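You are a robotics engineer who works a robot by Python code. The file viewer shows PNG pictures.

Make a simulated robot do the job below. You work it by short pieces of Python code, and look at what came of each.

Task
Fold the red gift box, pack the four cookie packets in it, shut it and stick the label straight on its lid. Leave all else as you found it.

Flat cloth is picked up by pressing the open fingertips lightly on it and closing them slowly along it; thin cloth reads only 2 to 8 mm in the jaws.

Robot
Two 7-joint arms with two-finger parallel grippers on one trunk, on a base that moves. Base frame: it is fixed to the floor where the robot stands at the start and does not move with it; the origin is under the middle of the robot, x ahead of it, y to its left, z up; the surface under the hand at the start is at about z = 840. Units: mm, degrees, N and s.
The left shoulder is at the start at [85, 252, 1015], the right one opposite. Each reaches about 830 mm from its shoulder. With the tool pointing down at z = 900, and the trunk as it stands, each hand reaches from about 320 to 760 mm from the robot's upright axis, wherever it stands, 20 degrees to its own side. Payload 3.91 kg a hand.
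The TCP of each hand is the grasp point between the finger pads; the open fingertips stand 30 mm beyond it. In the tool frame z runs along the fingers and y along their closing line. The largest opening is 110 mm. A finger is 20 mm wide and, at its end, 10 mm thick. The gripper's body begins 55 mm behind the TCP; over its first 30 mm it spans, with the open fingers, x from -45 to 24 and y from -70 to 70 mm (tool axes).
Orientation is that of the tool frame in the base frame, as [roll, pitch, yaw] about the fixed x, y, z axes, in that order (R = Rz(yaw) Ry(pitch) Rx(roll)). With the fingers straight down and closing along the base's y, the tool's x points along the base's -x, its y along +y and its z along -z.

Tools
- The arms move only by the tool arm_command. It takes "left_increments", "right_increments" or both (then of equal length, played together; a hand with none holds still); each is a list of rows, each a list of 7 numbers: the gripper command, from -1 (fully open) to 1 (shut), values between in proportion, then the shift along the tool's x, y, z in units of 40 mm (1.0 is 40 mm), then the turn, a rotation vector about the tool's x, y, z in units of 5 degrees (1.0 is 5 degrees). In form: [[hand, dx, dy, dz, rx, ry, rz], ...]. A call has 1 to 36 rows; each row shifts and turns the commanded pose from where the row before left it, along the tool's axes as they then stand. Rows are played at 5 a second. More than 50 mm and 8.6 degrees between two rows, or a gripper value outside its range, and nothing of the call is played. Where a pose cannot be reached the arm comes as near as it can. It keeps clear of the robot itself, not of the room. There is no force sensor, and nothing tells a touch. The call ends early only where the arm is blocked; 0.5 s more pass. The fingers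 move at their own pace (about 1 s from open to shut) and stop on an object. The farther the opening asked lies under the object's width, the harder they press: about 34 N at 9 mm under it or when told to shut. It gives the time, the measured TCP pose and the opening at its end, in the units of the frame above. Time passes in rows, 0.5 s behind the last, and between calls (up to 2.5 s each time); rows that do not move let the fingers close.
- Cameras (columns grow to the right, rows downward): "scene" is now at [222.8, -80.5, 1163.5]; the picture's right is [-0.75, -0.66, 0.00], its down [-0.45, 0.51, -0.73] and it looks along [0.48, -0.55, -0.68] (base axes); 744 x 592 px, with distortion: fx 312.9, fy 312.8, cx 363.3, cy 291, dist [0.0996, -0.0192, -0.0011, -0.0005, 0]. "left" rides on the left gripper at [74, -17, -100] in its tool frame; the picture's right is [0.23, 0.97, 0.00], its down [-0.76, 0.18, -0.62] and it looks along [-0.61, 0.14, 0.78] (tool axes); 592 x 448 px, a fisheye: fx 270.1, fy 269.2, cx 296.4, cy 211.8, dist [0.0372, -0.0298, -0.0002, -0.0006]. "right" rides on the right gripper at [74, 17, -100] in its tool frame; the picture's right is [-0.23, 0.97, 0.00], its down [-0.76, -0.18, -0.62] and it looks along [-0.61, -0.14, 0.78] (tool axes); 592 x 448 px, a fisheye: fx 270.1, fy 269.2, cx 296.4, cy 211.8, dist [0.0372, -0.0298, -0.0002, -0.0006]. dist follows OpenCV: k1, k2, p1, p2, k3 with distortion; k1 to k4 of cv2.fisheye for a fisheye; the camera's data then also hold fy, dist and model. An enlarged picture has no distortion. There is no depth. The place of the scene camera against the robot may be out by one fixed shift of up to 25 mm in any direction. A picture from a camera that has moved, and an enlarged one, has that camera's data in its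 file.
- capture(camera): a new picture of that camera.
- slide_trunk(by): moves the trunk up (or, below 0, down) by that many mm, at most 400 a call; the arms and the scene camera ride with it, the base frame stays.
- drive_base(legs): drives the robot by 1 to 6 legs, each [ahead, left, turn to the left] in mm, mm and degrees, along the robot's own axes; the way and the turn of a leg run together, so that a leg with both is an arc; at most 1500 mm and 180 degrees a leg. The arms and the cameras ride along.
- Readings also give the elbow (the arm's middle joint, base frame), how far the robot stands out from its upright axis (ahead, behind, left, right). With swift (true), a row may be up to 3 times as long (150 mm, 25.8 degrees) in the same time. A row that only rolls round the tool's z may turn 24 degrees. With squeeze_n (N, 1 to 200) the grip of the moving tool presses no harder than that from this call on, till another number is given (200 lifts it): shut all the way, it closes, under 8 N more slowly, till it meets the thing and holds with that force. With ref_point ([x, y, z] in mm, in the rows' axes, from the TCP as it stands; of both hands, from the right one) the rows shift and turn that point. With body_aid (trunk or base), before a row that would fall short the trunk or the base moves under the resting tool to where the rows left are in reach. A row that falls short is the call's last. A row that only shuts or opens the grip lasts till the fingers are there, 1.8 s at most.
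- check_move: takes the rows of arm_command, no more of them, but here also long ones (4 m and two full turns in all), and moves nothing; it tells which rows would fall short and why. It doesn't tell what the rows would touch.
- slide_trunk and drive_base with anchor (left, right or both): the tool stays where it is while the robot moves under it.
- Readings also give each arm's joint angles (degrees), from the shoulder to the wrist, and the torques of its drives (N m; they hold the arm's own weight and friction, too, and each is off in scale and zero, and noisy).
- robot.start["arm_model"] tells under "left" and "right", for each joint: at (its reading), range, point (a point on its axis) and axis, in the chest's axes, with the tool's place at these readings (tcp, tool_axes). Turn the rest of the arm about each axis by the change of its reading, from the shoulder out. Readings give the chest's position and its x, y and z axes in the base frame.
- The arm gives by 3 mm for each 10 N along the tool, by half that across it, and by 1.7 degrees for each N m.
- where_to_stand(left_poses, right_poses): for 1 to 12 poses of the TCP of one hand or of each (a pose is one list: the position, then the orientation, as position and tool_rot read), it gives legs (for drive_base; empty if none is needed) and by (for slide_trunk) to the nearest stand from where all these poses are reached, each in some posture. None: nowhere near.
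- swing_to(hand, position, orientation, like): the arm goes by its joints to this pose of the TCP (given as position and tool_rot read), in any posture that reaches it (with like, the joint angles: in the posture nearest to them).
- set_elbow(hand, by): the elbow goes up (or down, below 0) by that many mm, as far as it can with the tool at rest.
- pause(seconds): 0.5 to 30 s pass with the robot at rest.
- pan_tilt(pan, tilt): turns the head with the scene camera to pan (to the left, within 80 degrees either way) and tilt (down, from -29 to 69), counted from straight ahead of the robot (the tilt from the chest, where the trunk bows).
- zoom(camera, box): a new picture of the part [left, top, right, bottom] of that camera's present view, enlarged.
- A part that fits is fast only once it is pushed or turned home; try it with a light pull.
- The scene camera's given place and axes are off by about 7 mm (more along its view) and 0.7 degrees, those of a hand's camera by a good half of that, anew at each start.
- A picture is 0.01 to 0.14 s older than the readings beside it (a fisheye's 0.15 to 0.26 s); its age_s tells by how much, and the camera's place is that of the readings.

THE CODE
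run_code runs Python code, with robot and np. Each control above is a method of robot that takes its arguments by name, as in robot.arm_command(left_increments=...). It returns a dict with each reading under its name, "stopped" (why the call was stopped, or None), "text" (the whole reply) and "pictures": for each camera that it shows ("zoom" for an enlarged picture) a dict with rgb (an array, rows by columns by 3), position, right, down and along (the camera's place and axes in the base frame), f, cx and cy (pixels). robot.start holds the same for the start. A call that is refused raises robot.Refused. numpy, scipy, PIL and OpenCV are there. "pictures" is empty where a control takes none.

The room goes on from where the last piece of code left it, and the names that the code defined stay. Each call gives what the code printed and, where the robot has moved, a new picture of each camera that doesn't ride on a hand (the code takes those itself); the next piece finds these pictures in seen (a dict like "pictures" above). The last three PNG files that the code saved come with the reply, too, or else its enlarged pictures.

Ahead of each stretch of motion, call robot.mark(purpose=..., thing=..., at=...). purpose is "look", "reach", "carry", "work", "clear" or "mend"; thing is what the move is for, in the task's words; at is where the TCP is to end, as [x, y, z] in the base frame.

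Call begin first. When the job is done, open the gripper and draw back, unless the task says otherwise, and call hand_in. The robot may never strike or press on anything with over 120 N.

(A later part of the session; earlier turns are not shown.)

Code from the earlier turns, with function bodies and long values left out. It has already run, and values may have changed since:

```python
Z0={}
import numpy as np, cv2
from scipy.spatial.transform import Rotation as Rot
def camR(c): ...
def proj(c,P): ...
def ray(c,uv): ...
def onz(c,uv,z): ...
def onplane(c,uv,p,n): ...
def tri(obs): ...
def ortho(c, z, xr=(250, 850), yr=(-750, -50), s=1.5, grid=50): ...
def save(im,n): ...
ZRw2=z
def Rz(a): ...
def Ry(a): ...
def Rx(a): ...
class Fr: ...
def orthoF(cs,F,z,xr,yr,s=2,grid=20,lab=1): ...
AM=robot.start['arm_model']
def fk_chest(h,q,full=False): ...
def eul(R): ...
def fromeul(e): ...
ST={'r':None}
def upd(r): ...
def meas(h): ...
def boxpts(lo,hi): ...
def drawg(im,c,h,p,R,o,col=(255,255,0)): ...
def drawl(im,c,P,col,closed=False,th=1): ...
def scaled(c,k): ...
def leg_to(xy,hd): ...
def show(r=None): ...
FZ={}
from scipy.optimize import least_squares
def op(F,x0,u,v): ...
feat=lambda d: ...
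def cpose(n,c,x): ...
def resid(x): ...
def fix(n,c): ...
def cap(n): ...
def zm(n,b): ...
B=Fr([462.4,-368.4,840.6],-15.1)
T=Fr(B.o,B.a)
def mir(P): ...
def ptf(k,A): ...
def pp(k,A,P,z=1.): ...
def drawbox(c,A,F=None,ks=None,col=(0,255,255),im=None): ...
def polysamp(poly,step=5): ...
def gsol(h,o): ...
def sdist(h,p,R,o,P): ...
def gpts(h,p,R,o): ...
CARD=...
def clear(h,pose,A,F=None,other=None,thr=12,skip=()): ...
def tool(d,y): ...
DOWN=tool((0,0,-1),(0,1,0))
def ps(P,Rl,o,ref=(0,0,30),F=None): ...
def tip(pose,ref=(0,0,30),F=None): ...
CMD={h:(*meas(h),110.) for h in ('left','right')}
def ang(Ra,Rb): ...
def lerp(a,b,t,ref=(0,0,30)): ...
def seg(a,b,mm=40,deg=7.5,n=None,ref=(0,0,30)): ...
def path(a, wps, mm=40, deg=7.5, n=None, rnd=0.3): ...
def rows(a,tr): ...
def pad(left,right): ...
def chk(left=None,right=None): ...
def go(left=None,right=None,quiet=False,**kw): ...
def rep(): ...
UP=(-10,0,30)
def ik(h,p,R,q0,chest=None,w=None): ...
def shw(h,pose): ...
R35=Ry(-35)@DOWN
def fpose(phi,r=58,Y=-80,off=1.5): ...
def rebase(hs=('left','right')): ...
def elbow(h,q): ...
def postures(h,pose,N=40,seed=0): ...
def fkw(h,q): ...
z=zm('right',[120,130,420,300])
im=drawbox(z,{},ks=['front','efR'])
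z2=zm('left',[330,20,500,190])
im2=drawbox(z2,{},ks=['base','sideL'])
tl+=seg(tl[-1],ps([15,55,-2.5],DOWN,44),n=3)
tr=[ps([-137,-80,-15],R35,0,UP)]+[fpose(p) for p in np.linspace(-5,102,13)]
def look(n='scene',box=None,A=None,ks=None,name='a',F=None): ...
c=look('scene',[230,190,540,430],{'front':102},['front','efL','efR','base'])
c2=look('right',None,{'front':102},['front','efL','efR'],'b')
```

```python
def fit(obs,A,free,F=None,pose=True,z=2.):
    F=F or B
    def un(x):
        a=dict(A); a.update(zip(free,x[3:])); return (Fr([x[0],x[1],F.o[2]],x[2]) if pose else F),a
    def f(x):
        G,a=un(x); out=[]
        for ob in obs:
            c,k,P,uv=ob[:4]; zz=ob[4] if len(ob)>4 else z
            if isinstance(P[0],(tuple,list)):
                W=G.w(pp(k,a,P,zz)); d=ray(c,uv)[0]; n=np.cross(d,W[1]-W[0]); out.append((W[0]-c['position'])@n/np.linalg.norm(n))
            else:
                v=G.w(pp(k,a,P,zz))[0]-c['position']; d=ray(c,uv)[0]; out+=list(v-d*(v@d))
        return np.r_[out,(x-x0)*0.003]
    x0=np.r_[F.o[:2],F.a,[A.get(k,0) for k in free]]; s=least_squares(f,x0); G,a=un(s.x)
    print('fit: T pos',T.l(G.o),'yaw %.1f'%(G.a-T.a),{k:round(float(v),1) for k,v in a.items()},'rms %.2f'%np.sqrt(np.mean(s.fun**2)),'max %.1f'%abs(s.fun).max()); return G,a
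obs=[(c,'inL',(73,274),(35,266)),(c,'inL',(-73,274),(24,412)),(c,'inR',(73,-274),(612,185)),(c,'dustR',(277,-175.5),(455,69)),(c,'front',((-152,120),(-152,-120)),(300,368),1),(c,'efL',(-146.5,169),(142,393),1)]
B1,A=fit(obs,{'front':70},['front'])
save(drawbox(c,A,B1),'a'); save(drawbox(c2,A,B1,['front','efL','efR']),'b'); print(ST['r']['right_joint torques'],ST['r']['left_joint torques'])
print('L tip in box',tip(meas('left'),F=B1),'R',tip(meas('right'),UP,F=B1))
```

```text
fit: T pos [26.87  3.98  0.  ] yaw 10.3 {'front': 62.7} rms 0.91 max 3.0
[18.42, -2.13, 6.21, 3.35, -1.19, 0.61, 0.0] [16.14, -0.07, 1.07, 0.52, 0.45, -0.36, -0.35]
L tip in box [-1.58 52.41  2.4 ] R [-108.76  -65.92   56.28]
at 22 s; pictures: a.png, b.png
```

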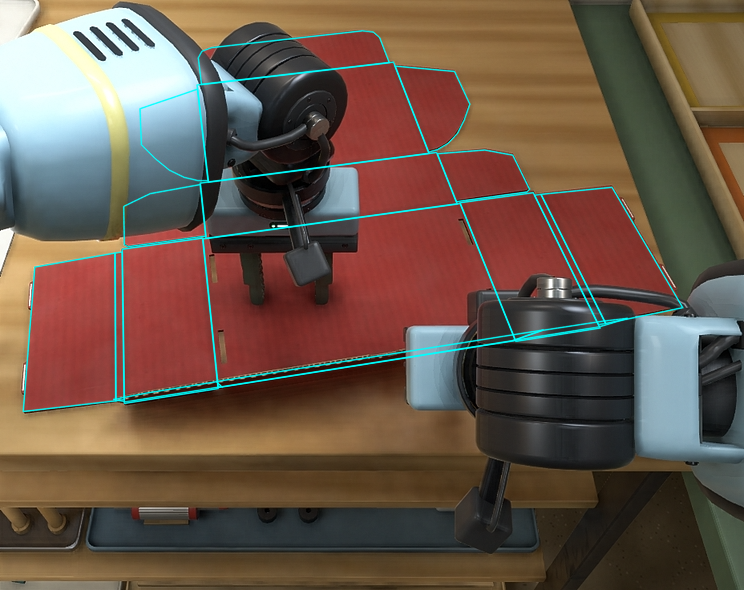

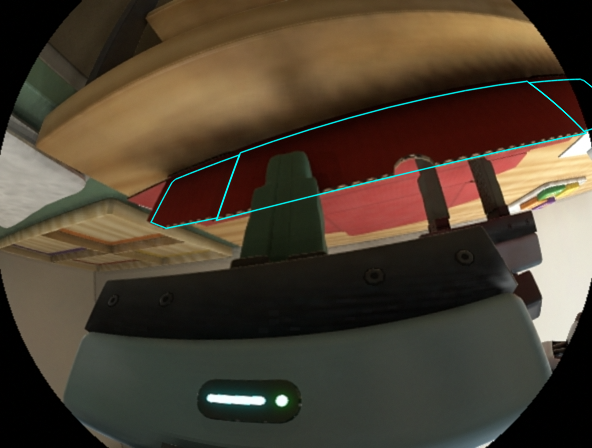

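```python
def jac(h,q,C):
    m=AM[h]; R=np.eye(3); t=np.zeros(3); pts=[]; axs=[]
    for i in range(7):
        a=np.array(m['axis'][i]); a=a/np.linalg.norm(a); p=np.array(m['point'][i]); pts.append(C@(R@p+t)); axs.append(C@R@a)
        Ri=Rot.from_rotvec(a*np.radians(q[i]-m['at'][i])).as_matrix(); t=t+R@(p-Ri@p); R=R@Ri
    return np.array(pts)/1000,np.array(axs),C@(R@np.array(m['tcp'])+t)/1000,C@R@np.array(m['tool_axes']).T
def greg(h,q,C):
    p,a,P,R=jac(h,q,C); up=np.array([0,0,9.81]); cols=[]
    for pt,n in (((p[1]+p[3])/2,3),(p[3],3),((p[3]+p[5])/2,4),(p[5],5),(p[5]+R[:,2]*.1,7)):
        cols.append([a[i]@np.cross(pt-p[i],up) if i<n else 0 for i in range(7)])
    cols.append([a[i]@np.cross(R[:,0]*.01,up) for i in range(7)])
    return np.array(cols).T
GD=[('left',[143.5,0.9,-72.1,73.7,-76.1,111.9,-101.6],Ry(34.9),[17.94,3.54,3.45,-1.35,0.13,-0.27,-0.31]),
('left',[133.9,-1.1,-70.2,67.4,-80.1,114,-106.3],Ry(26.4),[18.75,3.5,3.19,-2.09,0.22,-0.15,-0.28]),
('left',[122.2,-3.2,-74,58.2,-81.7,111.8,-114.3],np.array(ST['r']['chest axes']).T,[19.27,3.07,2.96,-0.69,0.19,-0.2,-0.27]),
('right',[41.3,113.4,18.5,105.9,120.4,-105.7,22.7],Ry(34.9),[7.78,16.28,4.84,-3.03,0.13,-0.11,-0.02]),
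('right',[27.6,118.4,18.7,101.5,122.6,-101.6,19.5],Ry(26.4),[9.22,16.75,5.03,-3.61,0.23,-0.2,-0.06]),
('right',[6.7,122.3,20.8,96.4,123.5,-96.7,16.6],np.array(ST['r']['chest axes']).T,[10.87,14.77,5.12,-3.68,0.23,-0.22,0.01])]
WT=np.array([1,1,1.5,1.5,5,5,5.])
def gfit():
    global GM
    M=np.vstack([greg(h,q,C)*WT[:,None] for h,q,C,t in GD]); y=np.concatenate([np.array(t)*WT for h,q,C,t in GD]); pr=np.array([2,.5,1,.3,1.1,0])
    GM=np.linalg.lstsq(np.vstack([M,np.eye(6)*1.]),np.r_[y,pr],rcond=None)[0]; return (M@GM-y).reshape(-1,7)/WT
print(gfit(),GM)
def gadd(h):
    r=ST['r']; GD.append((h,r[h+'_joint angles'],np.array(r['chest axes']).T,r[h+'_joint torques'])); gfit()
def force(h,ref=(0,0,30),v=False):
    r=ST['r']; C=np.array(r['chest axes']).T; q=r[h+'_joint angles']; p,a,P,R=jac(h,q,C); pt=P+R@np.array(ref)/1000
    J=np.array([np.cross(a[i],pt-p[i]) for i in range(7)]); d=np.array(r[h+'_joint torques'])-greg(h,q,C)@GM
    f=np.linalg.lstsq(J*WT[:,None],d*WT,rcond=None)[0]
    if v: print('resid',d-J@f)
    return f@B.R
print('L pushes',force('left',v=True),'R pushes',force('right',UP,v=True))
```

```text
[[ 0.92 -1.76  2.14  0.42 -0.07  0.28  0.31]
 [ 0.5  -1.69  2.19  1.51 -0.16  0.17  0.28]
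 [ 0.46 -1.04  2.15  0.2  -0.13  0.23  0.27]
 [-2.75 -0.83  0.47  0.82 -0.1   0.05  0.02]
 [-3.33 -1.74  0.3   1.19 -0.21  0.13  0.06]
 [-3.32 -0.38  0.26  1.12 -0.21  0.15 -0.01]] [ 2.74  1.96  1.58 -0.    0.82  0.72]
resid [ 1.42  1.05 -1.25  0.08  0.23 -0.13 -0.35]
resid [ 0.56 -2.01 -1.26  0.06 -0.19 -0.16  0.03]
L pushes [  0.17  -1.48 -12.64] R pushes [0.84 3.32 3.66]
at 22 s; pictures: none, as the robot has not moved
```

```python
B=B1
def shift(pose,d,F=None): return (pose[0]+(F or B).R@np.array(d,float),pose[1],pose[2])
robot.mark(purpose='work',thing='red gift box: fold up the front wall',at=fpose(105,60,-66)[0].tolist())
tl=seg(CMD['left'],shift(CMD['left'],[0,0,-7.5]),n=3)
tr=[CMD['right']]*3+[lerp(CMD['right'],fpose(70,62,-66),.5,UP)]+[fpose(p,61,-66) for p in np.linspace(70,105,6)]
print(clear('right',tr[-1],{'front':105},other=tl[-1]))
go(tl,tr); print('L',force('left'),'R',force('right',UP),ST['r']['right_joint torques'])
c=look('scene',[230,190,540,430],{'front':105},['front','efL','efR','base','inL','inR','dustR'])
c2=look('right',None,{'front':105},['front','efL','efR'],'b')
```

```text
['front/tip:2', 'HAND/body:31']
left tip [-1.57 52.39  2.2 ] err [ 0.89  0.08 12.2 ] rot err 0.3 open 43.7 q [90.0, 4.0, -98.0, 53.0, -96.0, 74.0, -128.0] elbow [-188.  270.  308.]
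right tip [-74.03 -65.44  55.48] err [-0.96  0.61  1.05] rot err 0.5 open 0.0 q [81.0, 34.0, -91.0, 111.0, 34.0, -73.0, 75.0] elbow [-242. -389.  276.]
L [  0.88  -2.24 -27.18] R [ 1.93 -0.2   2.83] [20.66, 0.76, 6.56, 1.68, -1.09, 0.19, -0.05]
at 25 s; pictures: scene, a.png, b.png
```

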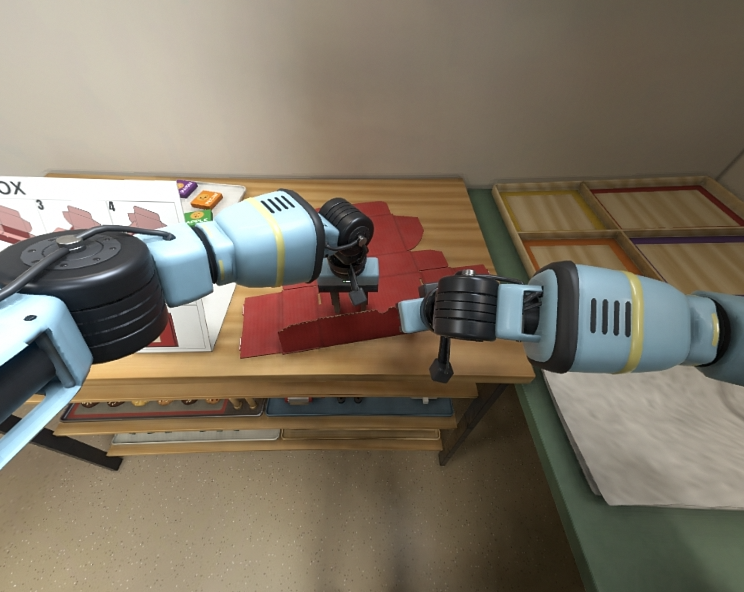

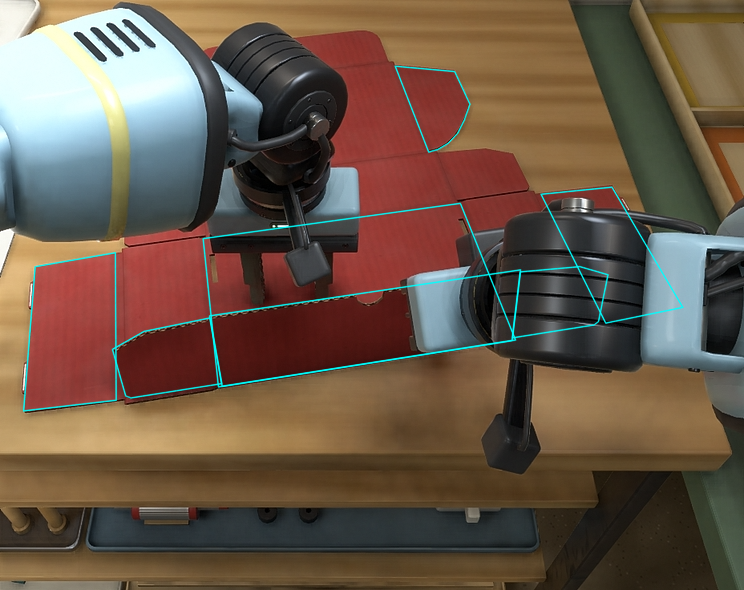

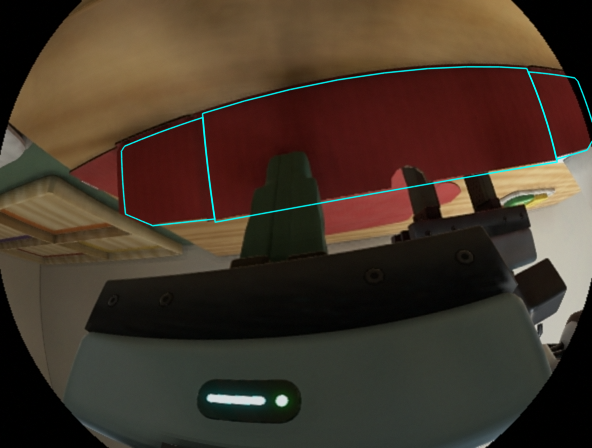

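```python
go(right=[fpose(p,61,-66) for p in (95,85,75,65)]); print('R',force('right',UP),ST['r']['right_joint torques'])
c=look('scene',[230,190,540,430],{'front':70},['front','efL','efR'])
c2=look('right',None,{'front':70},['front','efL','efR'],'b')
```

```text
left tip [-1.57 52.39  2.2 ] err [ 0.89  0.08 12.2 ] rot err 0.3 open 43.7 q [90.0, 4.0, -98.0, 53.0, -96.0, 74.0, -128.0] elbow [-188.  270.  308.]
right tip [-112.31  -66.26   49.04] err [ 2.15 -0.21 -0.79] rot err 0.3 open 0.0 q [79.0, 37.0, -91.0, 119.0, 30.0, -77.0, 78.0] elbow [-261. -404.  268.]
R [-0.51  0.94  2.51] [17.88, 0.07, 5.81, 2.82, -0.63, 0.22, -0.07]
at 27 s; pictures: scene, a.png, b.png
```

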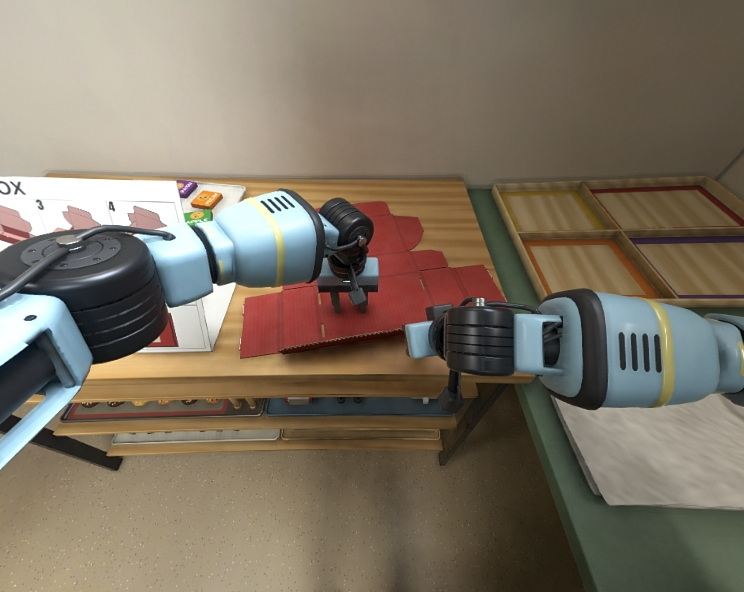

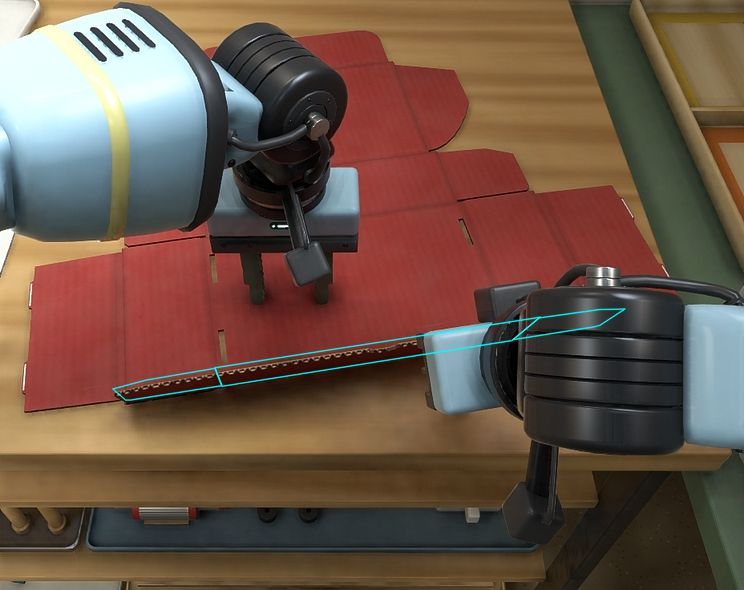

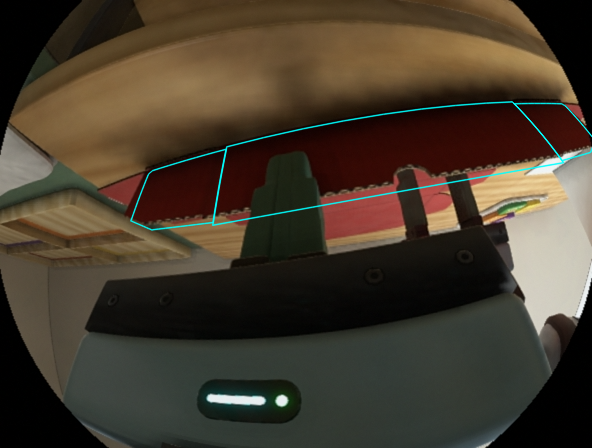

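```python
for p in (110,120,130): print(p,clear('right',fpose(p,58,-72),{'front':p},other=(*meas('left'),44)),clear('left',(*meas('left'),44),{'front':p}))
robot.mark(purpose='work',thing='red gift box: crease the front wall',at=fpose(130,58,-72)[0].tolist())
go(right=[fpose(p,60-2*i/6,-66-i) for i,p in enumerate(np.linspace(76,130,7))]); print('R',force('right',UP),ST['r']['right_joint torques'])
c=look('scene',[230,190,540,430],{'front':130},['front','efL','efR','inL','dustR'],'a')
go(right=[fpose(p,60,-72) for p in np.linspace(120,55,7)]); print('R',force('right',UP),ST['r']['right_joint torques'])
c=look('scene',[230,190,540,430],{'front':80},['front','efL','efR'],'b')
c2=look('right',None,{'front':80},['front','efL','efR'],'c')
```

```text
110 ['front/tip:1', 'HAND/body:37'] ['base/tip:1', 'TABLE:2']
120 ['front/tip:1', 'HAND/body:30'] ['base/tip:1', 'TABLE:2']
130 ['front/tip:2', 'HAND/body:22'] ['base/tip:1', 'TABLE:2']
left tip [-1.58 52.33  2.2 ] err [ 0.89  0.08 12.2 ] rot err 0.3 open 43.7 q [90.0, 3.0, -98.0, 53.0, -96.0, 74.0, -128.0] elbow [-188.  270.  308.]
right tip [-49.65 -70.93  41.57] err [1.49 1.02 0.97] rot err 0.2 open 0.0 q [80.0, 33.0, -90.0, 105.0, 34.0, -69.0, 72.0] elbow [-242. -383.  272.]
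R [ 2.48 -1.28 -0.81] [18.59, 1.32, 5.7, 0.81, -0.83, -0.15, 0.05]
left tip [-1.58 52.33  2.2 ] err [ 0.89  0.08 12.2 ] rot err 0.3 open 43.7 q [90.0, 3.0, -98.0, 53.0, -96.0, 74.0, -128.0] elbow [-188.  270.  308.]
right tip [-120.7   -71.16   45.27] err [2.23 0.97 1.77] rot err 0.3 open 0.0 q [78.0, 38.0, -92.0, 120.0, 28.0, -76.0, 79.0] elbow [-264. -408.  266.]
R [-1.46  0.5   1.4 ] [16.16, 1.08, 5.21, 2.94, -0.37, 0.09, -0.04]
at 30 s; pictures: scene, a.png, b.png, c.png
```

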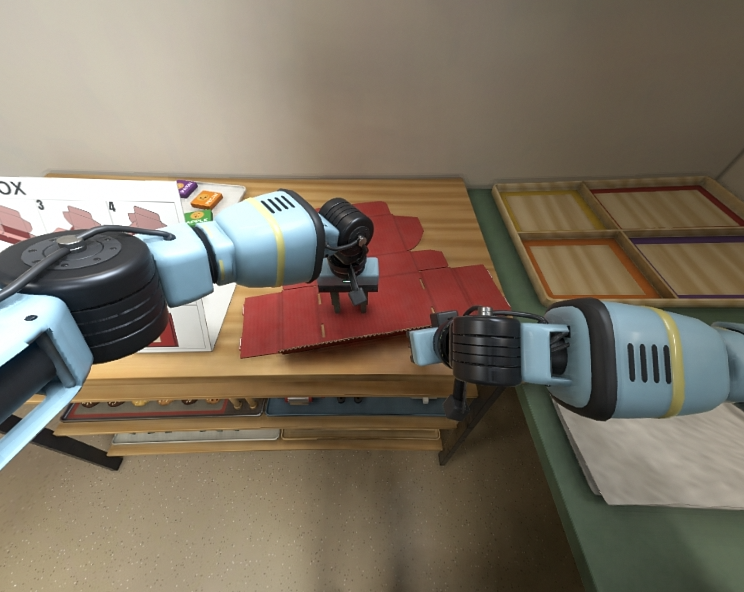

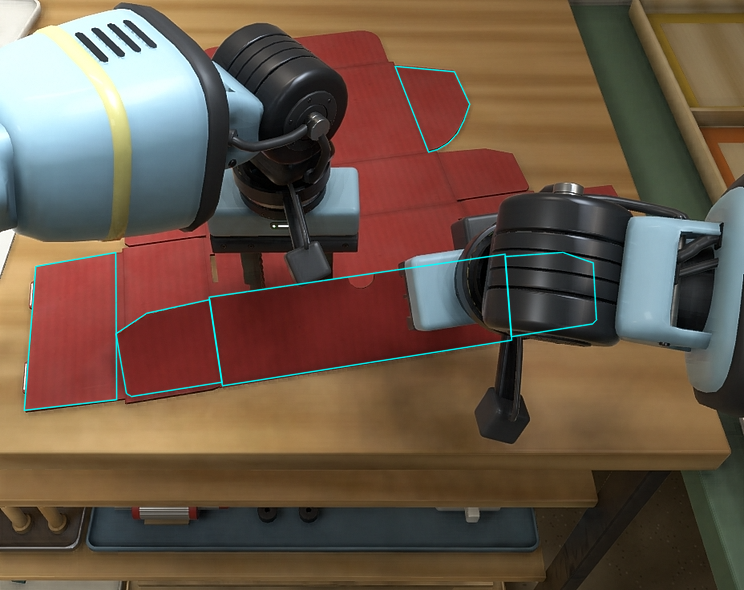

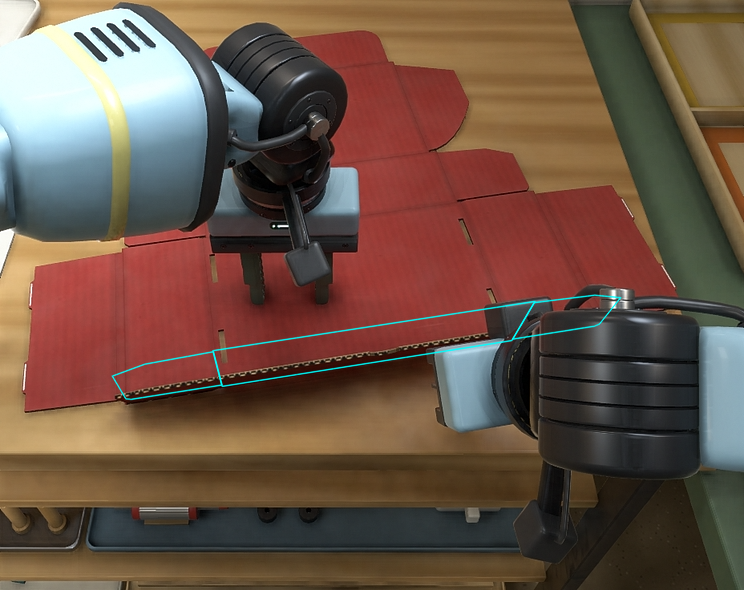

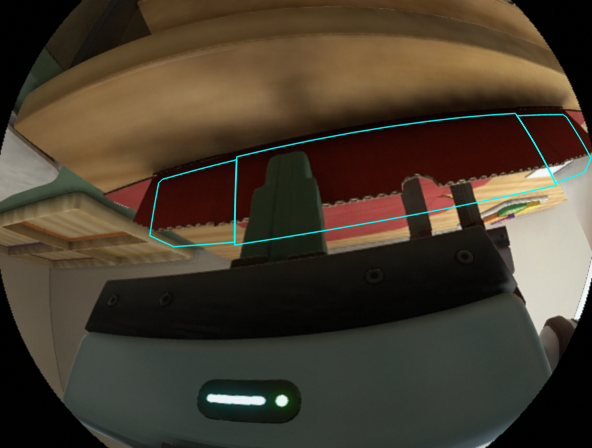

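```python
z=zm('right',[130,110,430,290]); z2=zm('scene',[270,300,370,380]); 
im=z['rgb'].copy(); im=(np.clip((im/255.)**0.6,0,1)*255).astype(np.uint8); im2=z2['rgb'].copy()
for a,col in ((55,(255,255,0)),(60,(0,255,255)),(65,(0,255,0))):
    drawl(im,z,B.w(pp('front',{'front':a},[(-152,-120),(-152,120)])),col); drawl(im2,z2,B.w(pp('front',{'front':a},[(-152,-120),(-152,120)])),col)
save(im,'a'); save(im2,'b'); print(tip(meas('right'),UP)); 
for a in (55,57,59,61): print(a,clear('right',(*meas('right'),0),{'front':a}))
lz=zm('left',[0,0,592,448]); save(lz['rgb'],'c')
```

```text
[-112.48  -71.18   50.97]
55 ['front/tip:-1']
57 ['front/tip:1']
59 ['front/tip:3']
61 ['front/tip:5']
at 30 s; pictures: a.png, b.png, c.png
```

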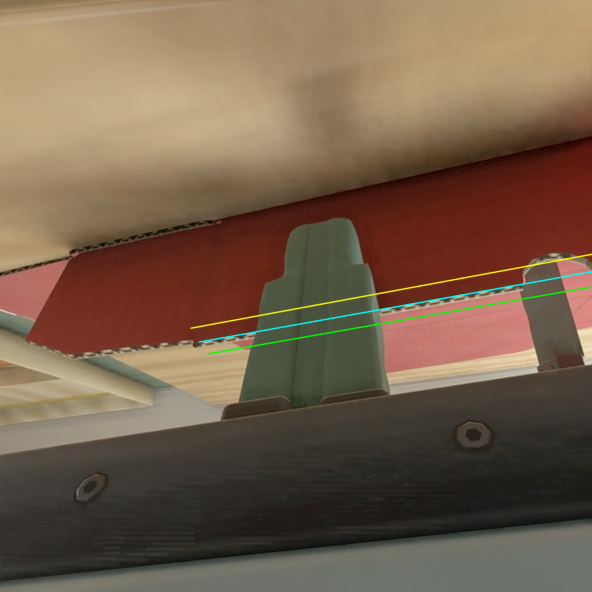

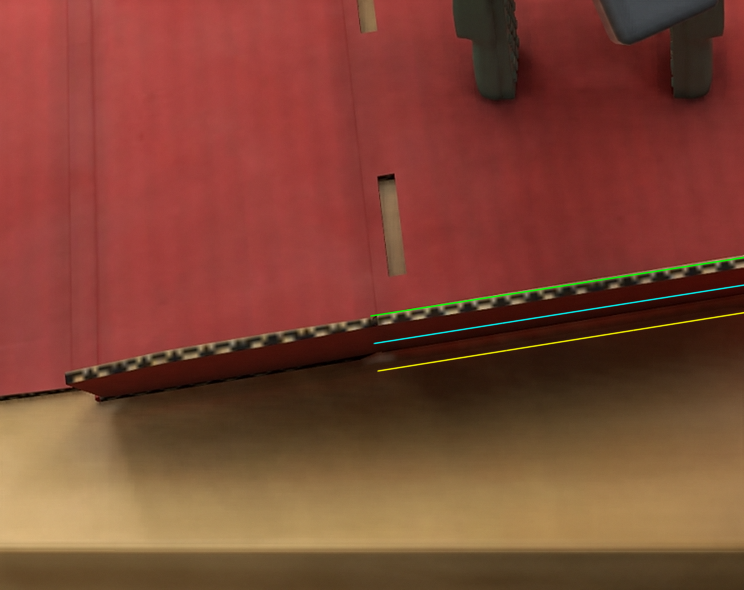

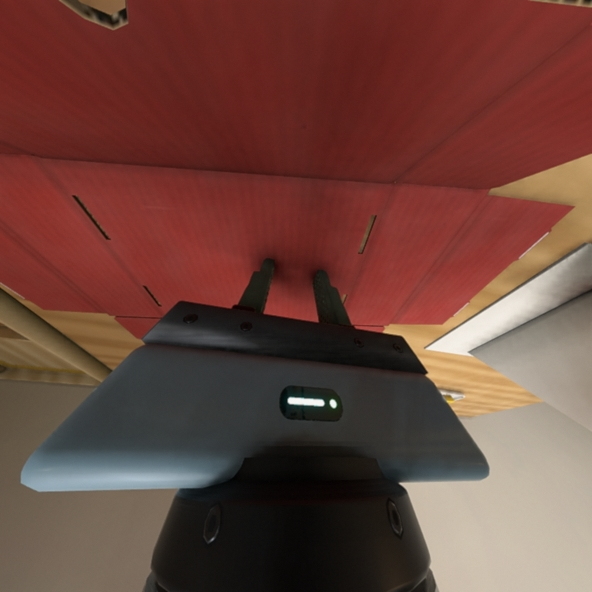

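```python
gadd('right')
Lh=ps([32,50,-9.5],DOWN,44)
def fdeep(phi,r=58,Y=-85):
    # lowest fingertip edge on the wall's outer face
    p=fpose(phi,r,Y); a=np.radians(phi); n=B.R@np.array([-np.sin(a),0,-np.cos(a)])
    e=(p[1]@np.array([20,0,0.]))@n
    return (p[0]+n*max(0,-e),p[1],0.)
for p in (130,145,156,170): print(p,clear('right',fdeep(p),{'front':p},other=shift(Lh,[0,0,11])),clear('left',shift(Lh,[0,0,11]),{'front':p}))
robot.mark(purpose='reach',thing='red gift box: hold the base further back',at=Lh[0].tolist())
l0=CMD['left']; tl=[shift(l0,[0,0,9]),shift(l0,[1,0,18]),lerp(shift(l0,[0,0,20]),shift(Lh,[0,0,20]),.5),shift(Lh,[-1,0,18]),shift(Lh,[0,0,11]),shift(Lh,[0,0,5]),Lh]
go(tl)
robot.mark(purpose='work',thing='red gift box: crease the front wall',at=fdeep(156)[0].tolist())
go(right=[fdeep(p,60-2*min(i/4,1),-72-13*min((i+1)/1.5,1)) for i,p in enumerate([57,70,84,98,112,125,137,148,156])]); print('R',force('right',UP),'L',force('left'))
c=look('scene',[230,190,540,430],{'front':156},['front','efL','efR','inL','dustR'],'a')
go(right=[fdeep(p,60) for p in np.linspace(145,64,7)]); print('R',force('right',UP))
def angles(n,box,k,P,As,A={},name='b',gam=1):
    z=zm(n,box); im=(np.clip((z['rgb']/255.)**gam,0,1)*255).astype(np.uint8)
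    for a in As:
        W=B.w(pp(k[0],{**A,k[1]:a},P)); drawl(im,z,W,(0,255,255)); u=proj(z,W[0])[0]; cv2.putText(im,str(a),(int(u[0])-24,int(u[1])+4),0,.45,(255,255,0),1)
    save(im,name); return z
z=angles('scene',[260,290,370,378],('front','front'),[(-152,120),(-152,60)],[60,70,80,90])
```

```text
130 ['front/tip:2', 'HAND/body:34'] ['base/tip:1', 'TABLE:2']
145 ['front/tip:1', 'HAND/hous:32'] ['base/tip:1', 'TABLE:2']
156 ['front/tip:2', 'HAND/hous:32'] ['base/tip:1', 'TABLE:2']
170 ['base/tip:8', 'front/tip:2', 'TABLE:9', 'HAND/hous:32'] ['base/tip:1', 'TABLE:2']
left tip [34.2  51.26  1.3 ] err [ 2.25  1.21 10.8 ] rot err 0.2 open 43.7 q [89.0, -4.0, -96.0, 34.0, -94.0, 75.0, -130.0] elbow [-196.  225.  305.]
right tip [-121.02  -71.39   44.14] err [1.94 0.74 0.67] rot err 0.4 open 0.0 q [78.0, 38.0, -92.0, 120.0, 29.0, -76.0, 79.0] elbow [-264. -408.  266.]
left tip [34.21 51.7   1.3 ] err [ 2.11  1.7  10.8 ] rot err 0.3 open 43.8 q [89.0, -4.0, -96.0, 34.0, -94.0, 75.0, -130.0] elbow [-196.  224.  304.]
right tip [-36.69 -85.32  31.22] err [-0.46 -0.26  7.41] rot err 0.4 open 0.0 q [80.0, 33.0, -91.0, 101.0, 34.0, -65.0, 70.0] elbow [-241. -386.  272.]
R [  8.8    3.13 -11.97] L [ -0.68  -2.09 -24.58]
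left tip [34.31 51.71  1.3 ] err [ 2.31  1.71 10.8 ] rot err 0.2 open 43.8 q [89.0, -4.0, -96.0, 34.0, -94.0, 75.0, -130.0] elbow [-194.  226.  303.]
right tip [-112.46  -83.16   49.27] err [2.47 1.92 0.79] rot err 0.3 open 0.0 q [79.0, 40.0, -92.0, 120.0, 30.0, -74.0, 77.0] elbow [-267. -416.  274.]
R [-2.38  0.28  2.32]
at 37 s; pictures: scene, a.png, b.png
```

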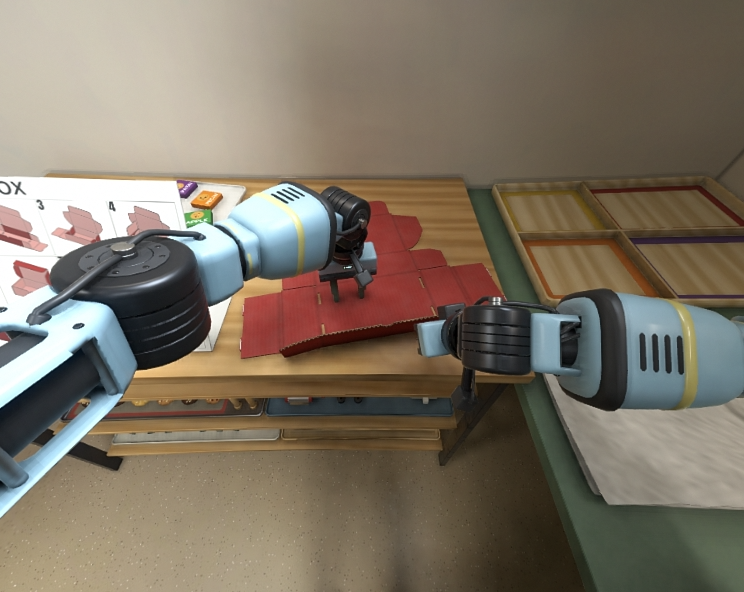

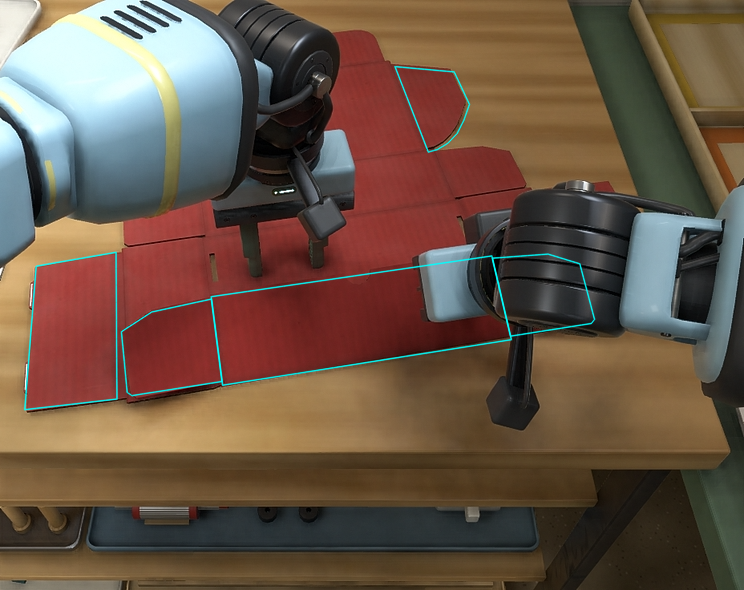

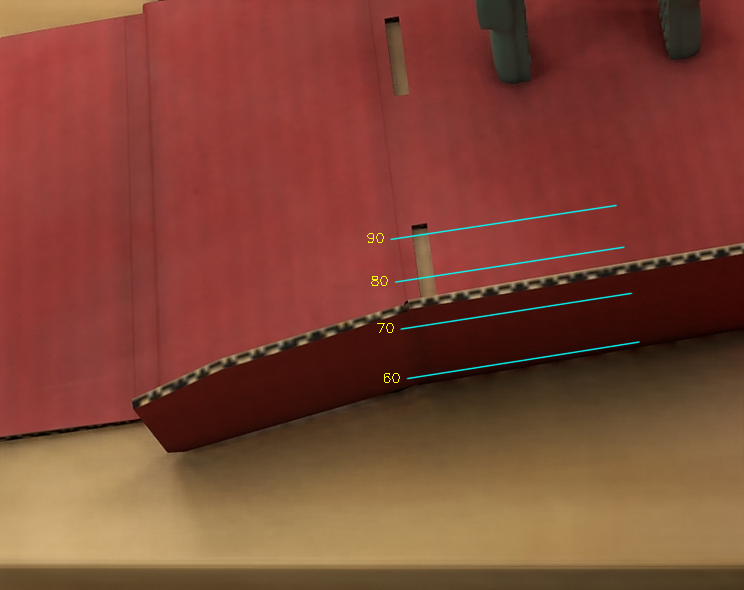

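```python
gadd('right')
obs=[(z,'front',(-152,120),(407,304),1),(z,'efL',(-146.5,169),(222,366),1),(z,'efL',(-134,194.5),(135,403),1),(z,'efL',(-85,194.5),(169,451),0)]
_,A=fit(obs,{'front':75,'efL':-15},['front','efL'],pose=False)
c=zm('right',[60,100,520,300]); save(drawbox(c,A,ks=['front','efR','efL','inR','sideR']),'a')
S4=zm('scene',[470,280,640,420]); save(S4['rgb'],'b')
print('shirt corner',*(lambda r:(T.l(r[0]),r[1]))(tri([(fix('scene',Z0[1]),[592,308]),(fix('right',ZRw2),[429,470]),(fix('right',FZ['right',1]),[172,112])])))
print('tray corner',*(lambda r:(T.l(r[0]),r[1]))(tri([(fix('scene',Z0[1]),[530,225]),(fix('right',ZRw2),[412,541])])))
```

```text
fit: T pos [26.87  3.98  0.  ] yaw 10.3 {'front': 74.9, 'efL': -7.8} rms 1.20 max 2.8
shirt corner [ -42.61 -306.62   -8.52] [1.8, 3.1, 1.7]
tray corner [  39.2  -349.49   -0.52] [2.1, 2.1]
at 37 s; pictures: a.png, b.png
```

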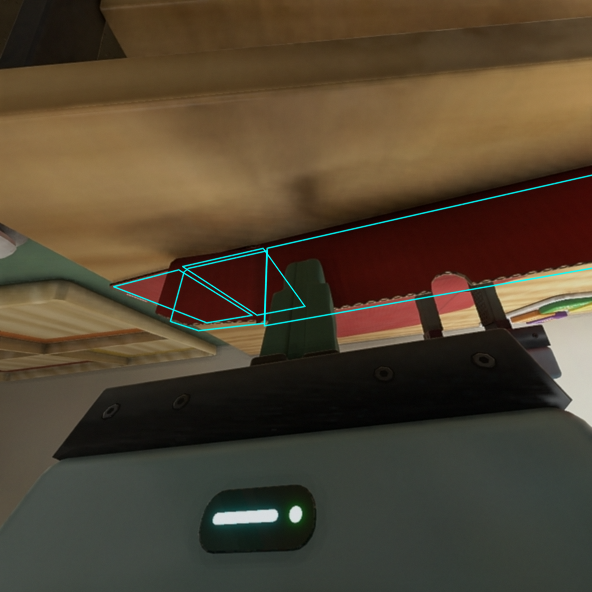

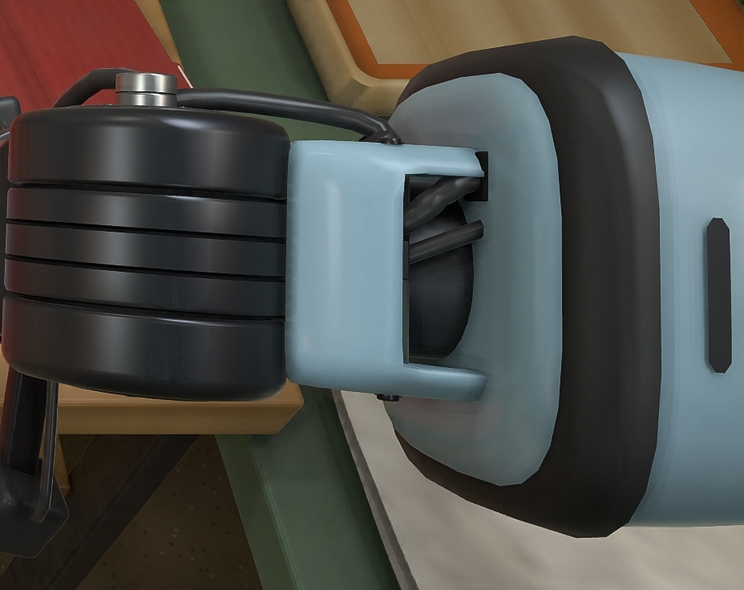

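```python
A={'front':73.5,'efL':-9,'efR':-9}
def TF(u,v,yaw): return Fr(T.w([u,v,0]),T.a+yaw)
B2=TF(-75,-45,20)
def rolled(F,a,dz=0):
    G=Fr(F.o,F.a); G.R=F.R@Rx(-a); piv=np.array([0,123.,0]); G.o=F.w(piv)-G.R@piv+[0,0,dz]; return G
CAML=Rz(-90)@DOWN; CAMR=Rz(90)@DOWN
def wallpin(r,o,Y=32,F=None,a=73.5,base=CAML):
    return ps([-79-r*np.cos(np.radians(a)),Y,1+r*np.sin(np.radians(a))],Ry(-(90-a))@base,o,F=F)
def arm_clear(h,q):
    r=ST['r']; C=np.array(r['chest axes']).T; c=np.array(r['chest position']); pts=fk_chest(h,q,True)[2]@C.T+c
    P=np.vstack([np.linspace(pts[1],pts[3],8),np.linspace(pts[3],pts[5],10)]); W=T.w(CARD)
    return np.linalg.norm(P[:,None]-W[None],axis=2).min()-62
def follow(h,tr,q=None):
    q=np.array(ST['r'][h+'_joint angles']) if q is None else q; out=[]
    for p in tr: q,e=ik(h,p[0],p[1],q); out.append((q,e))
    return out
l0=CMD['left']
tl=[shift(l0,[0,0,14])]; tl+=path(tl[0],[ps([20,48,95],Rz(-30)@DOWN,44),wallpin(100,36)],deg=8.4)
for p in tl: print(tip(p),clear('left',p,A))
RE=Rx(30)@Ry(-10)@DOWN; print(RE)
r0=CMD['right']; stb=ps([20,-235,135],Rx(20)@Ry(-15)@DOWN,70,F=B2); print(T.l(stb[0]))
tr=path(r0,[ps([-125,-150,105],Ry(-25)@DOWN,20),stb],n=len(tl))
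for a,b in zip(tl,tr): print(tip(b),clear('right',b,A,other=a),round(shw('right',b)))
chk(tl+seg(tl[-1],wallpin(28,36),n=2)+[wallpin(28,0,F=rolled(B2,12))],tr);
print(follow('left',tl)[-1])
```

```text
[32.  50.   4.5] ['base/tip:4', 'TABLE:4']
[28.66 49.44 29.69] []
[25.32 48.89 54.88] []
[20.64 48.17 77.75] []
[ 9.61 46.73 89.34] []
[-5.01 44.86 94.36] []
[-21.64  42.77  95.62] []
[-38.79  40.62  95.87] []
[-55.94  38.46  96.12] []
[-73.1   36.31  96.38] []
[-90.25  34.15  96.63] []
[-107.4    32.     96.88] []
[[-0.98  0.    0.17]
 [ 0.09  0.87  0.49]
 [-0.15  0.5  -0.85]]
[  20.26 -270.96  162.23]
[-117.07  -99.28   60.94] ['front/tip:10'] 369
[-119.31 -113.57   73.36] [] 366
[-121.54 -127.89   85.79] [] 365
[-121.55 -142.78   97.11] [] 368
[-116.57 -158.11  105.31] [] 379
[-108.62 -172.96  111.09] [] 394
[ -99.07 -187.26  115.33] [] 413
[ -89.21 -201.43  119.25] [] 433
[ -79.34 -215.61  123.18] [] 455
[ -69.46 -229.8   127.12] [] 478
[ -59.57 -244.02  131.06] [] 503
[ -49.66 -258.25  135.  ] [] 527
15 rows: every row is in reach
(array([ 104.32,    9.08, -104.47,   97.8 , -108.39,   78.85, -167.12]), np.float64(0.0008730774290671335))
at 37 s; pictures: scene
```

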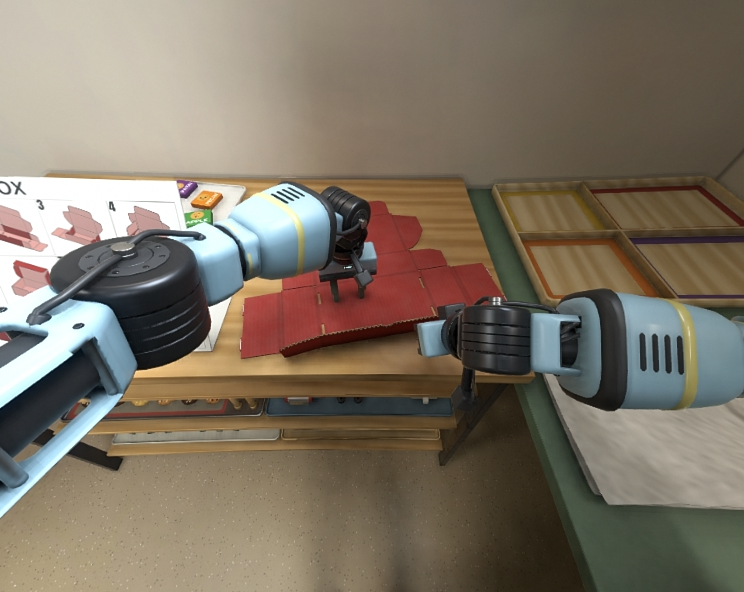

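```python
import copy
def virt(turn=0,d=(0,0)):
    r=dict(ST['r']); x,y,h=r['robot x, y, heading']; o=np.array([x,y,0.]); Rr=Rz(turn); dd=T.R@np.array([*d,0.])
    r['chest position']=(Rr@(np.array(r['chest position'])-o)+o+dd).tolist(); r['chest axes']=(Rr@np.array(r['chest axes']).T).T.tolist(); return r
def margin(h,q): rg=np.array(AM[h]['range']); return np.minimum(q-rg[:,0],rg[:,1]-q)
def best(h,pose,q0):
    r=ST['r']; C=np.array(r['chest axes']).T; c=np.array(r['chest position']); rg=np.array(AM[h]['range'])
    def f(q):
        P,RR=fk_chest(h,q); return np.r_[C@P+c-pose[0],np.degrees(Rot.from_matrix((C@RR).T@pose[1]).as_rotvec())*3,(q-q0)*0.01,np.maximum(0,30-margin(h,q))*0.04]
    s=least_squares(f,np.clip(q0,rg[:,0]+.01,rg[:,1]-.01),bounds=(rg[:,0],rg[:,1])); return s.x,np.linalg.norm(s.fun[:6])
keep=ST['r']; ST['r']=virt(15)
for nm,base in (('CAML',CAML),('CAMR',CAMR)):
    q=np.array(keep['left_joint angles']); print(nm)
    for n,p in (('pin',wallpin(28,0,base=base)),('pin2',wallpin(28,0,F=rolled(B2,12),base=base)),('floor',ps([0,50,0],base,0,F=B2)),('ear',ps([95,180,25],Rx(-45)@base,0,F=B2)),('ear2',ps([60,70,20],Ry(-30)@base,0,F=B2)),('side',ps([-20,255,-20],Rx(-35)@DOWN,60,F=B2)),('roll',ps([0,110,130],DOWN,60,F=B2)),('roll2',ps([0,118,15],DOWN,60,F=B2))):
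        q,e=best('left',p,q); print(' ',n,q.round(),round(e,1),'m',margin('left',q).min().round(),'card',round(arm_clear('left',q)),round(shw('left',p)))
q=np.array(keep['right_joint angles'])
for n,p in (('stb',stb),('ear',ps([112,-160,20],RE,70,F=B2)),('pin',ps([112,-120,40],DOWN,0,F=B2)),('hold',ps([25,-120,0],Ry(-20)@DOWN,0,F=B2))):
    q,e=best('right',p,q); print(' ',n,q.round(),round(e,1),'m',margin('right',q).min().round(),round(shw('right',p)))
ST['r']=keep
```

```text
CAML
  pin [ 115.  -20. -133.   77.  -90.   47. -172.] 11.2 m 0.0 card 262 549
  pin2 [  99.  -10. -110.   98. -119.   69. -146.] 0.0 m 13.0 card 256 467
  floor [ 101.  -15. -119.   70.  -90.   60. -172.] 27.5 m 0.0 card 235 585
  ear [ 112.   11. -147.   81. -150.  -22. -119.] 0.0 m 0.0 card 40 525
  ear2 [ 102.  -15. -121.   75. -117.   66. -161.] 0.0 m 8.0 card 238 543
  side [  84.   41. -107.  108. -104.   33. -109.] 0.0 m 36.0 card 137 426
  roll [105.  -0. -99.  84. -88.  82. -91.] 0.0 m 23.0 card 229 518
  roll2 [  91.   -0. -101.   79. -101.   77.  -93.] 0.0 m 23.0 card 188 534
CAMR
  pin [  80.   -8.  -88.   74. -130.   85.  -12.] 0.0 m 15.0 card 212 549
  pin2 [  79.   -6.  -93.   98. -134.   87.   20.] 0.0 m 17.0 card 229 467
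  floor [  79.  -13.  -88.   60. -115.   85.  -11.] 0.0 m 10.0 card 213 585
  ear [ 62.  24. -61.  81. -97.  58. -47.] 0.0 m 47.0 card 40 525
  ear2 [  84.   -8.  -99.   75. -139.   82.    7.] 0.0 m 15.0 card 215 543
  side [  82.   42. -104.  108. -104.   35. -110.] 0.0 m 36.0 card 137 426
  roll [104.  -0. -97.  84. -89.  83. -91.] 0.0 m 23.0 card 228 518
  roll2 [  90.   -0. -100.   79. -102.   78.  -94.] 0.0 m 23.0 card 188 534
  stb [ 80.  77. -71.  97. 101. -67.  13.] 0.0 m 47.0 469
  ear [ 74.  51. -72.  66. 106. -65.   1.] 0.0 m 50.0 570
  pin [ 87.  40. -85.  75.  79. -81.  30.] 0.0 m 34.0 546
  hold [ 74.  61. -85. 111.  51. -62.  53.] 0.0 m 33.0 414
at 37 s; pictures: none, as the robot has not moved
```

```python
l0=CMD['left']
tl=[shift(l0,[0,0,14])]; tl+=path(tl[0],[ps([20,50,95],Rz(30)@DOWN,44),wallpin(98,36,Y=45,base=CAMR)],deg=8.4)
tr=path(CMD['right'],[ps([-125,-160,105],Ry(-25)@DOWN,20),stb],n=len(tl))
bad=[(clear('left',a,A,thr=8),clear('right',b,A,other=a,thr=8)) for a,b in zip(tl[1:],tr[1:])]; print(bad)
r=chk(tl,tr); assert 'short' not in r['text']
robot.mark(purpose='reach',thing='red gift box: front wall and right back ear',at=tl[-1][0].tolist())
go(tl,tr)
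r=upd(robot.drive_base(legs=[[0,0,15]],anchor='both')); print(r['stopped'],r['robot x, y, heading']); rep()
r=upd(robot.pan_tilt(pan=-22,tilt=55))
gadd('left'); gadd('right')
c=look('left',None,A,name='a'); c=look('right',None,A,name='b')
```

```text
[([], []), ([], []), ([], []), ([], []), ([], []), ([], []), ([], []), ([], []), ([], []), ([], []), ([], [])]
12 rows: every row is in reach
left tip [-105.98   45.73   96.71] err [0.95 0.64 1.77] rot err 0.4 open 35.7 q [98.0, 12.0, -98.0, 100.0, -113.0, 85.0, 11.0] elbow [-183.  323.  358.]
right tip [ -47.62 -258.58  133.91] err [ 2.15 -0.24 -1.03] rot err 0.3 open 70.1 q [90.0, 51.0, -78.0, 80.0, 99.0, -72.0, 8.0] elbow [-286. -465.  344.]
None [-51.2, -206.4, 0.2]
left tip [-105.2    45.99   97.98] err [1.84 0.81 3.07] rot err 0.7 open 35.7 q [98.0, -5.0, -97.0, 85.0, -112.0, 82.0, -2.0] elbow [-251.  307.  353.]
right tip [ -46.84 -257.88  134.63] err [ 2.98  0.63 -0.23] rot err 0.7 open 70.1 q [83.0, 77.0, -75.0, 97.0, 101.0, -67.0, 13.0] elbow [-269. -491.  365.]
at 44 s; pictures: scene, a.png, b.png
```

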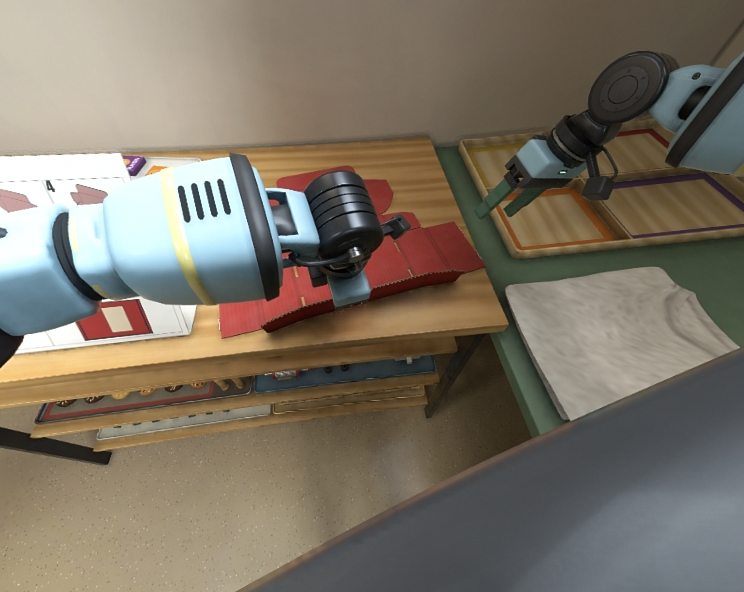

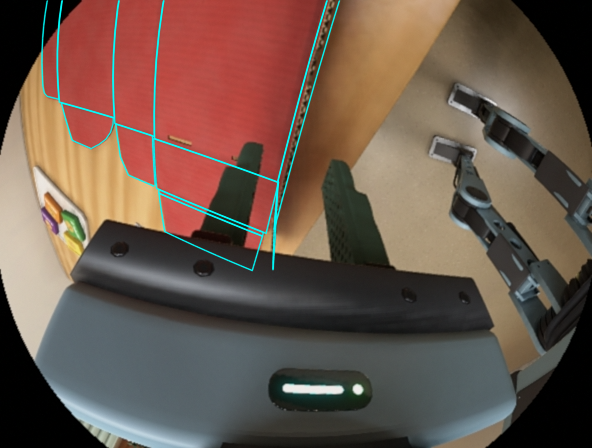

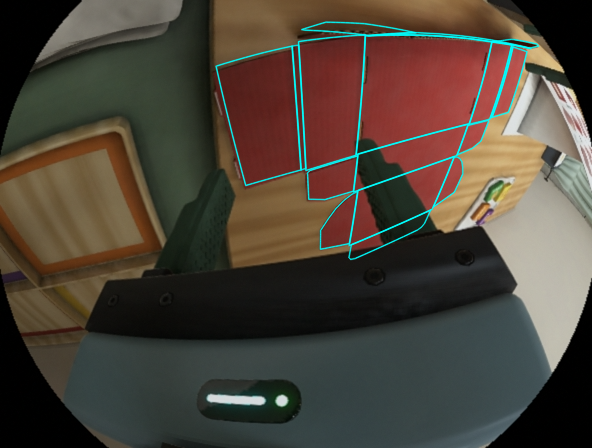

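```python
rebase()
pin=wallpin(25,26,Y=45,base=CAMR)
robot.mark(purpose='reach',thing='red gift box: pinch the front wall',at=pin[0].tolist())
tl=seg(CMD['left'],pin,n=4); tl+=[(pin[0],pin[1],0.)]
go(tl)
def carry(pose,Fa,Fb): Rr=Fb.R@Fa.R.T; return (Fb.o+Rr@(pose[0]-Fa.o),Rr@pose[1],pose[2])
def midF(Fa,Fb,t): return Fr(Fa.o*(1-t)+Fb.o*t,Fa.a*(1-t)+Fb.a*t)
p0=CMD['left']; ts=np.linspace(0,1,11)[1:]
Fs=[rolled(midF(B,B2,t*t*(3-2*t)),12*min(1,t*2.5),dz=2*min(1,t*3)) for t in ts]
tl=[carry(p0,B,F) for F in Fs]
print([clear('right',CMD['right'],A,F=F,other=p) for F,p in zip(Fs,tl)])
r=chk(tl); assert 'short' not in r['text']
robot.mark(purpose='carry',thing='red gift box: to the table edge, right side raised',at=tl[-1][0].tolist())
go(tl); B1=B; B=B2; BR=Fs[-1]
c=look('scene',[180,130,540,420],A,name='a',F=BR); c2=look('right',None,A,name='b',F=BR)
```

```text
left tip [-84.86  45.69  24.52] err [ 1.29  0.6  -0.44] rot err 0.2 open 2.7 q [91.0, -7.0, -102.0, 75.0, -117.0, 74.0, -6.0] elbow [-257.  294.  309.]
right tip [ -46.81 -257.87  134.62] err [0.1  0.01 0.  ] rot err 0.0 open 70.1 q [83.0, 77.0, -75.0, 96.0, 101.0, -67.0, 13.0] elbow [-269. -491.  365.]
[[], [], [], [], [], [], [], [], [], []]
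10 rows: every row is in reach
left tip [-202.09    9.46   42.04] err [ 0.45  2.47 -0.58] rot err 0.8 open 2.6 q [87.0, -6.0, -101.0, 100.0, -128.0, 81.0, 27.0] elbow [-262.  300.  291.]
right tip [ -46.75 -257.96  134.73] err [ 0.11 -0.09  0.1 ] rot err 0.1 open 70.1 q [83.0, 77.0, -75.0, 96.0, 101.0, -67.0, 13.0] elbow [-269. -491.  365.]
at 48 s; pictures: scene, a.png, b.png
```

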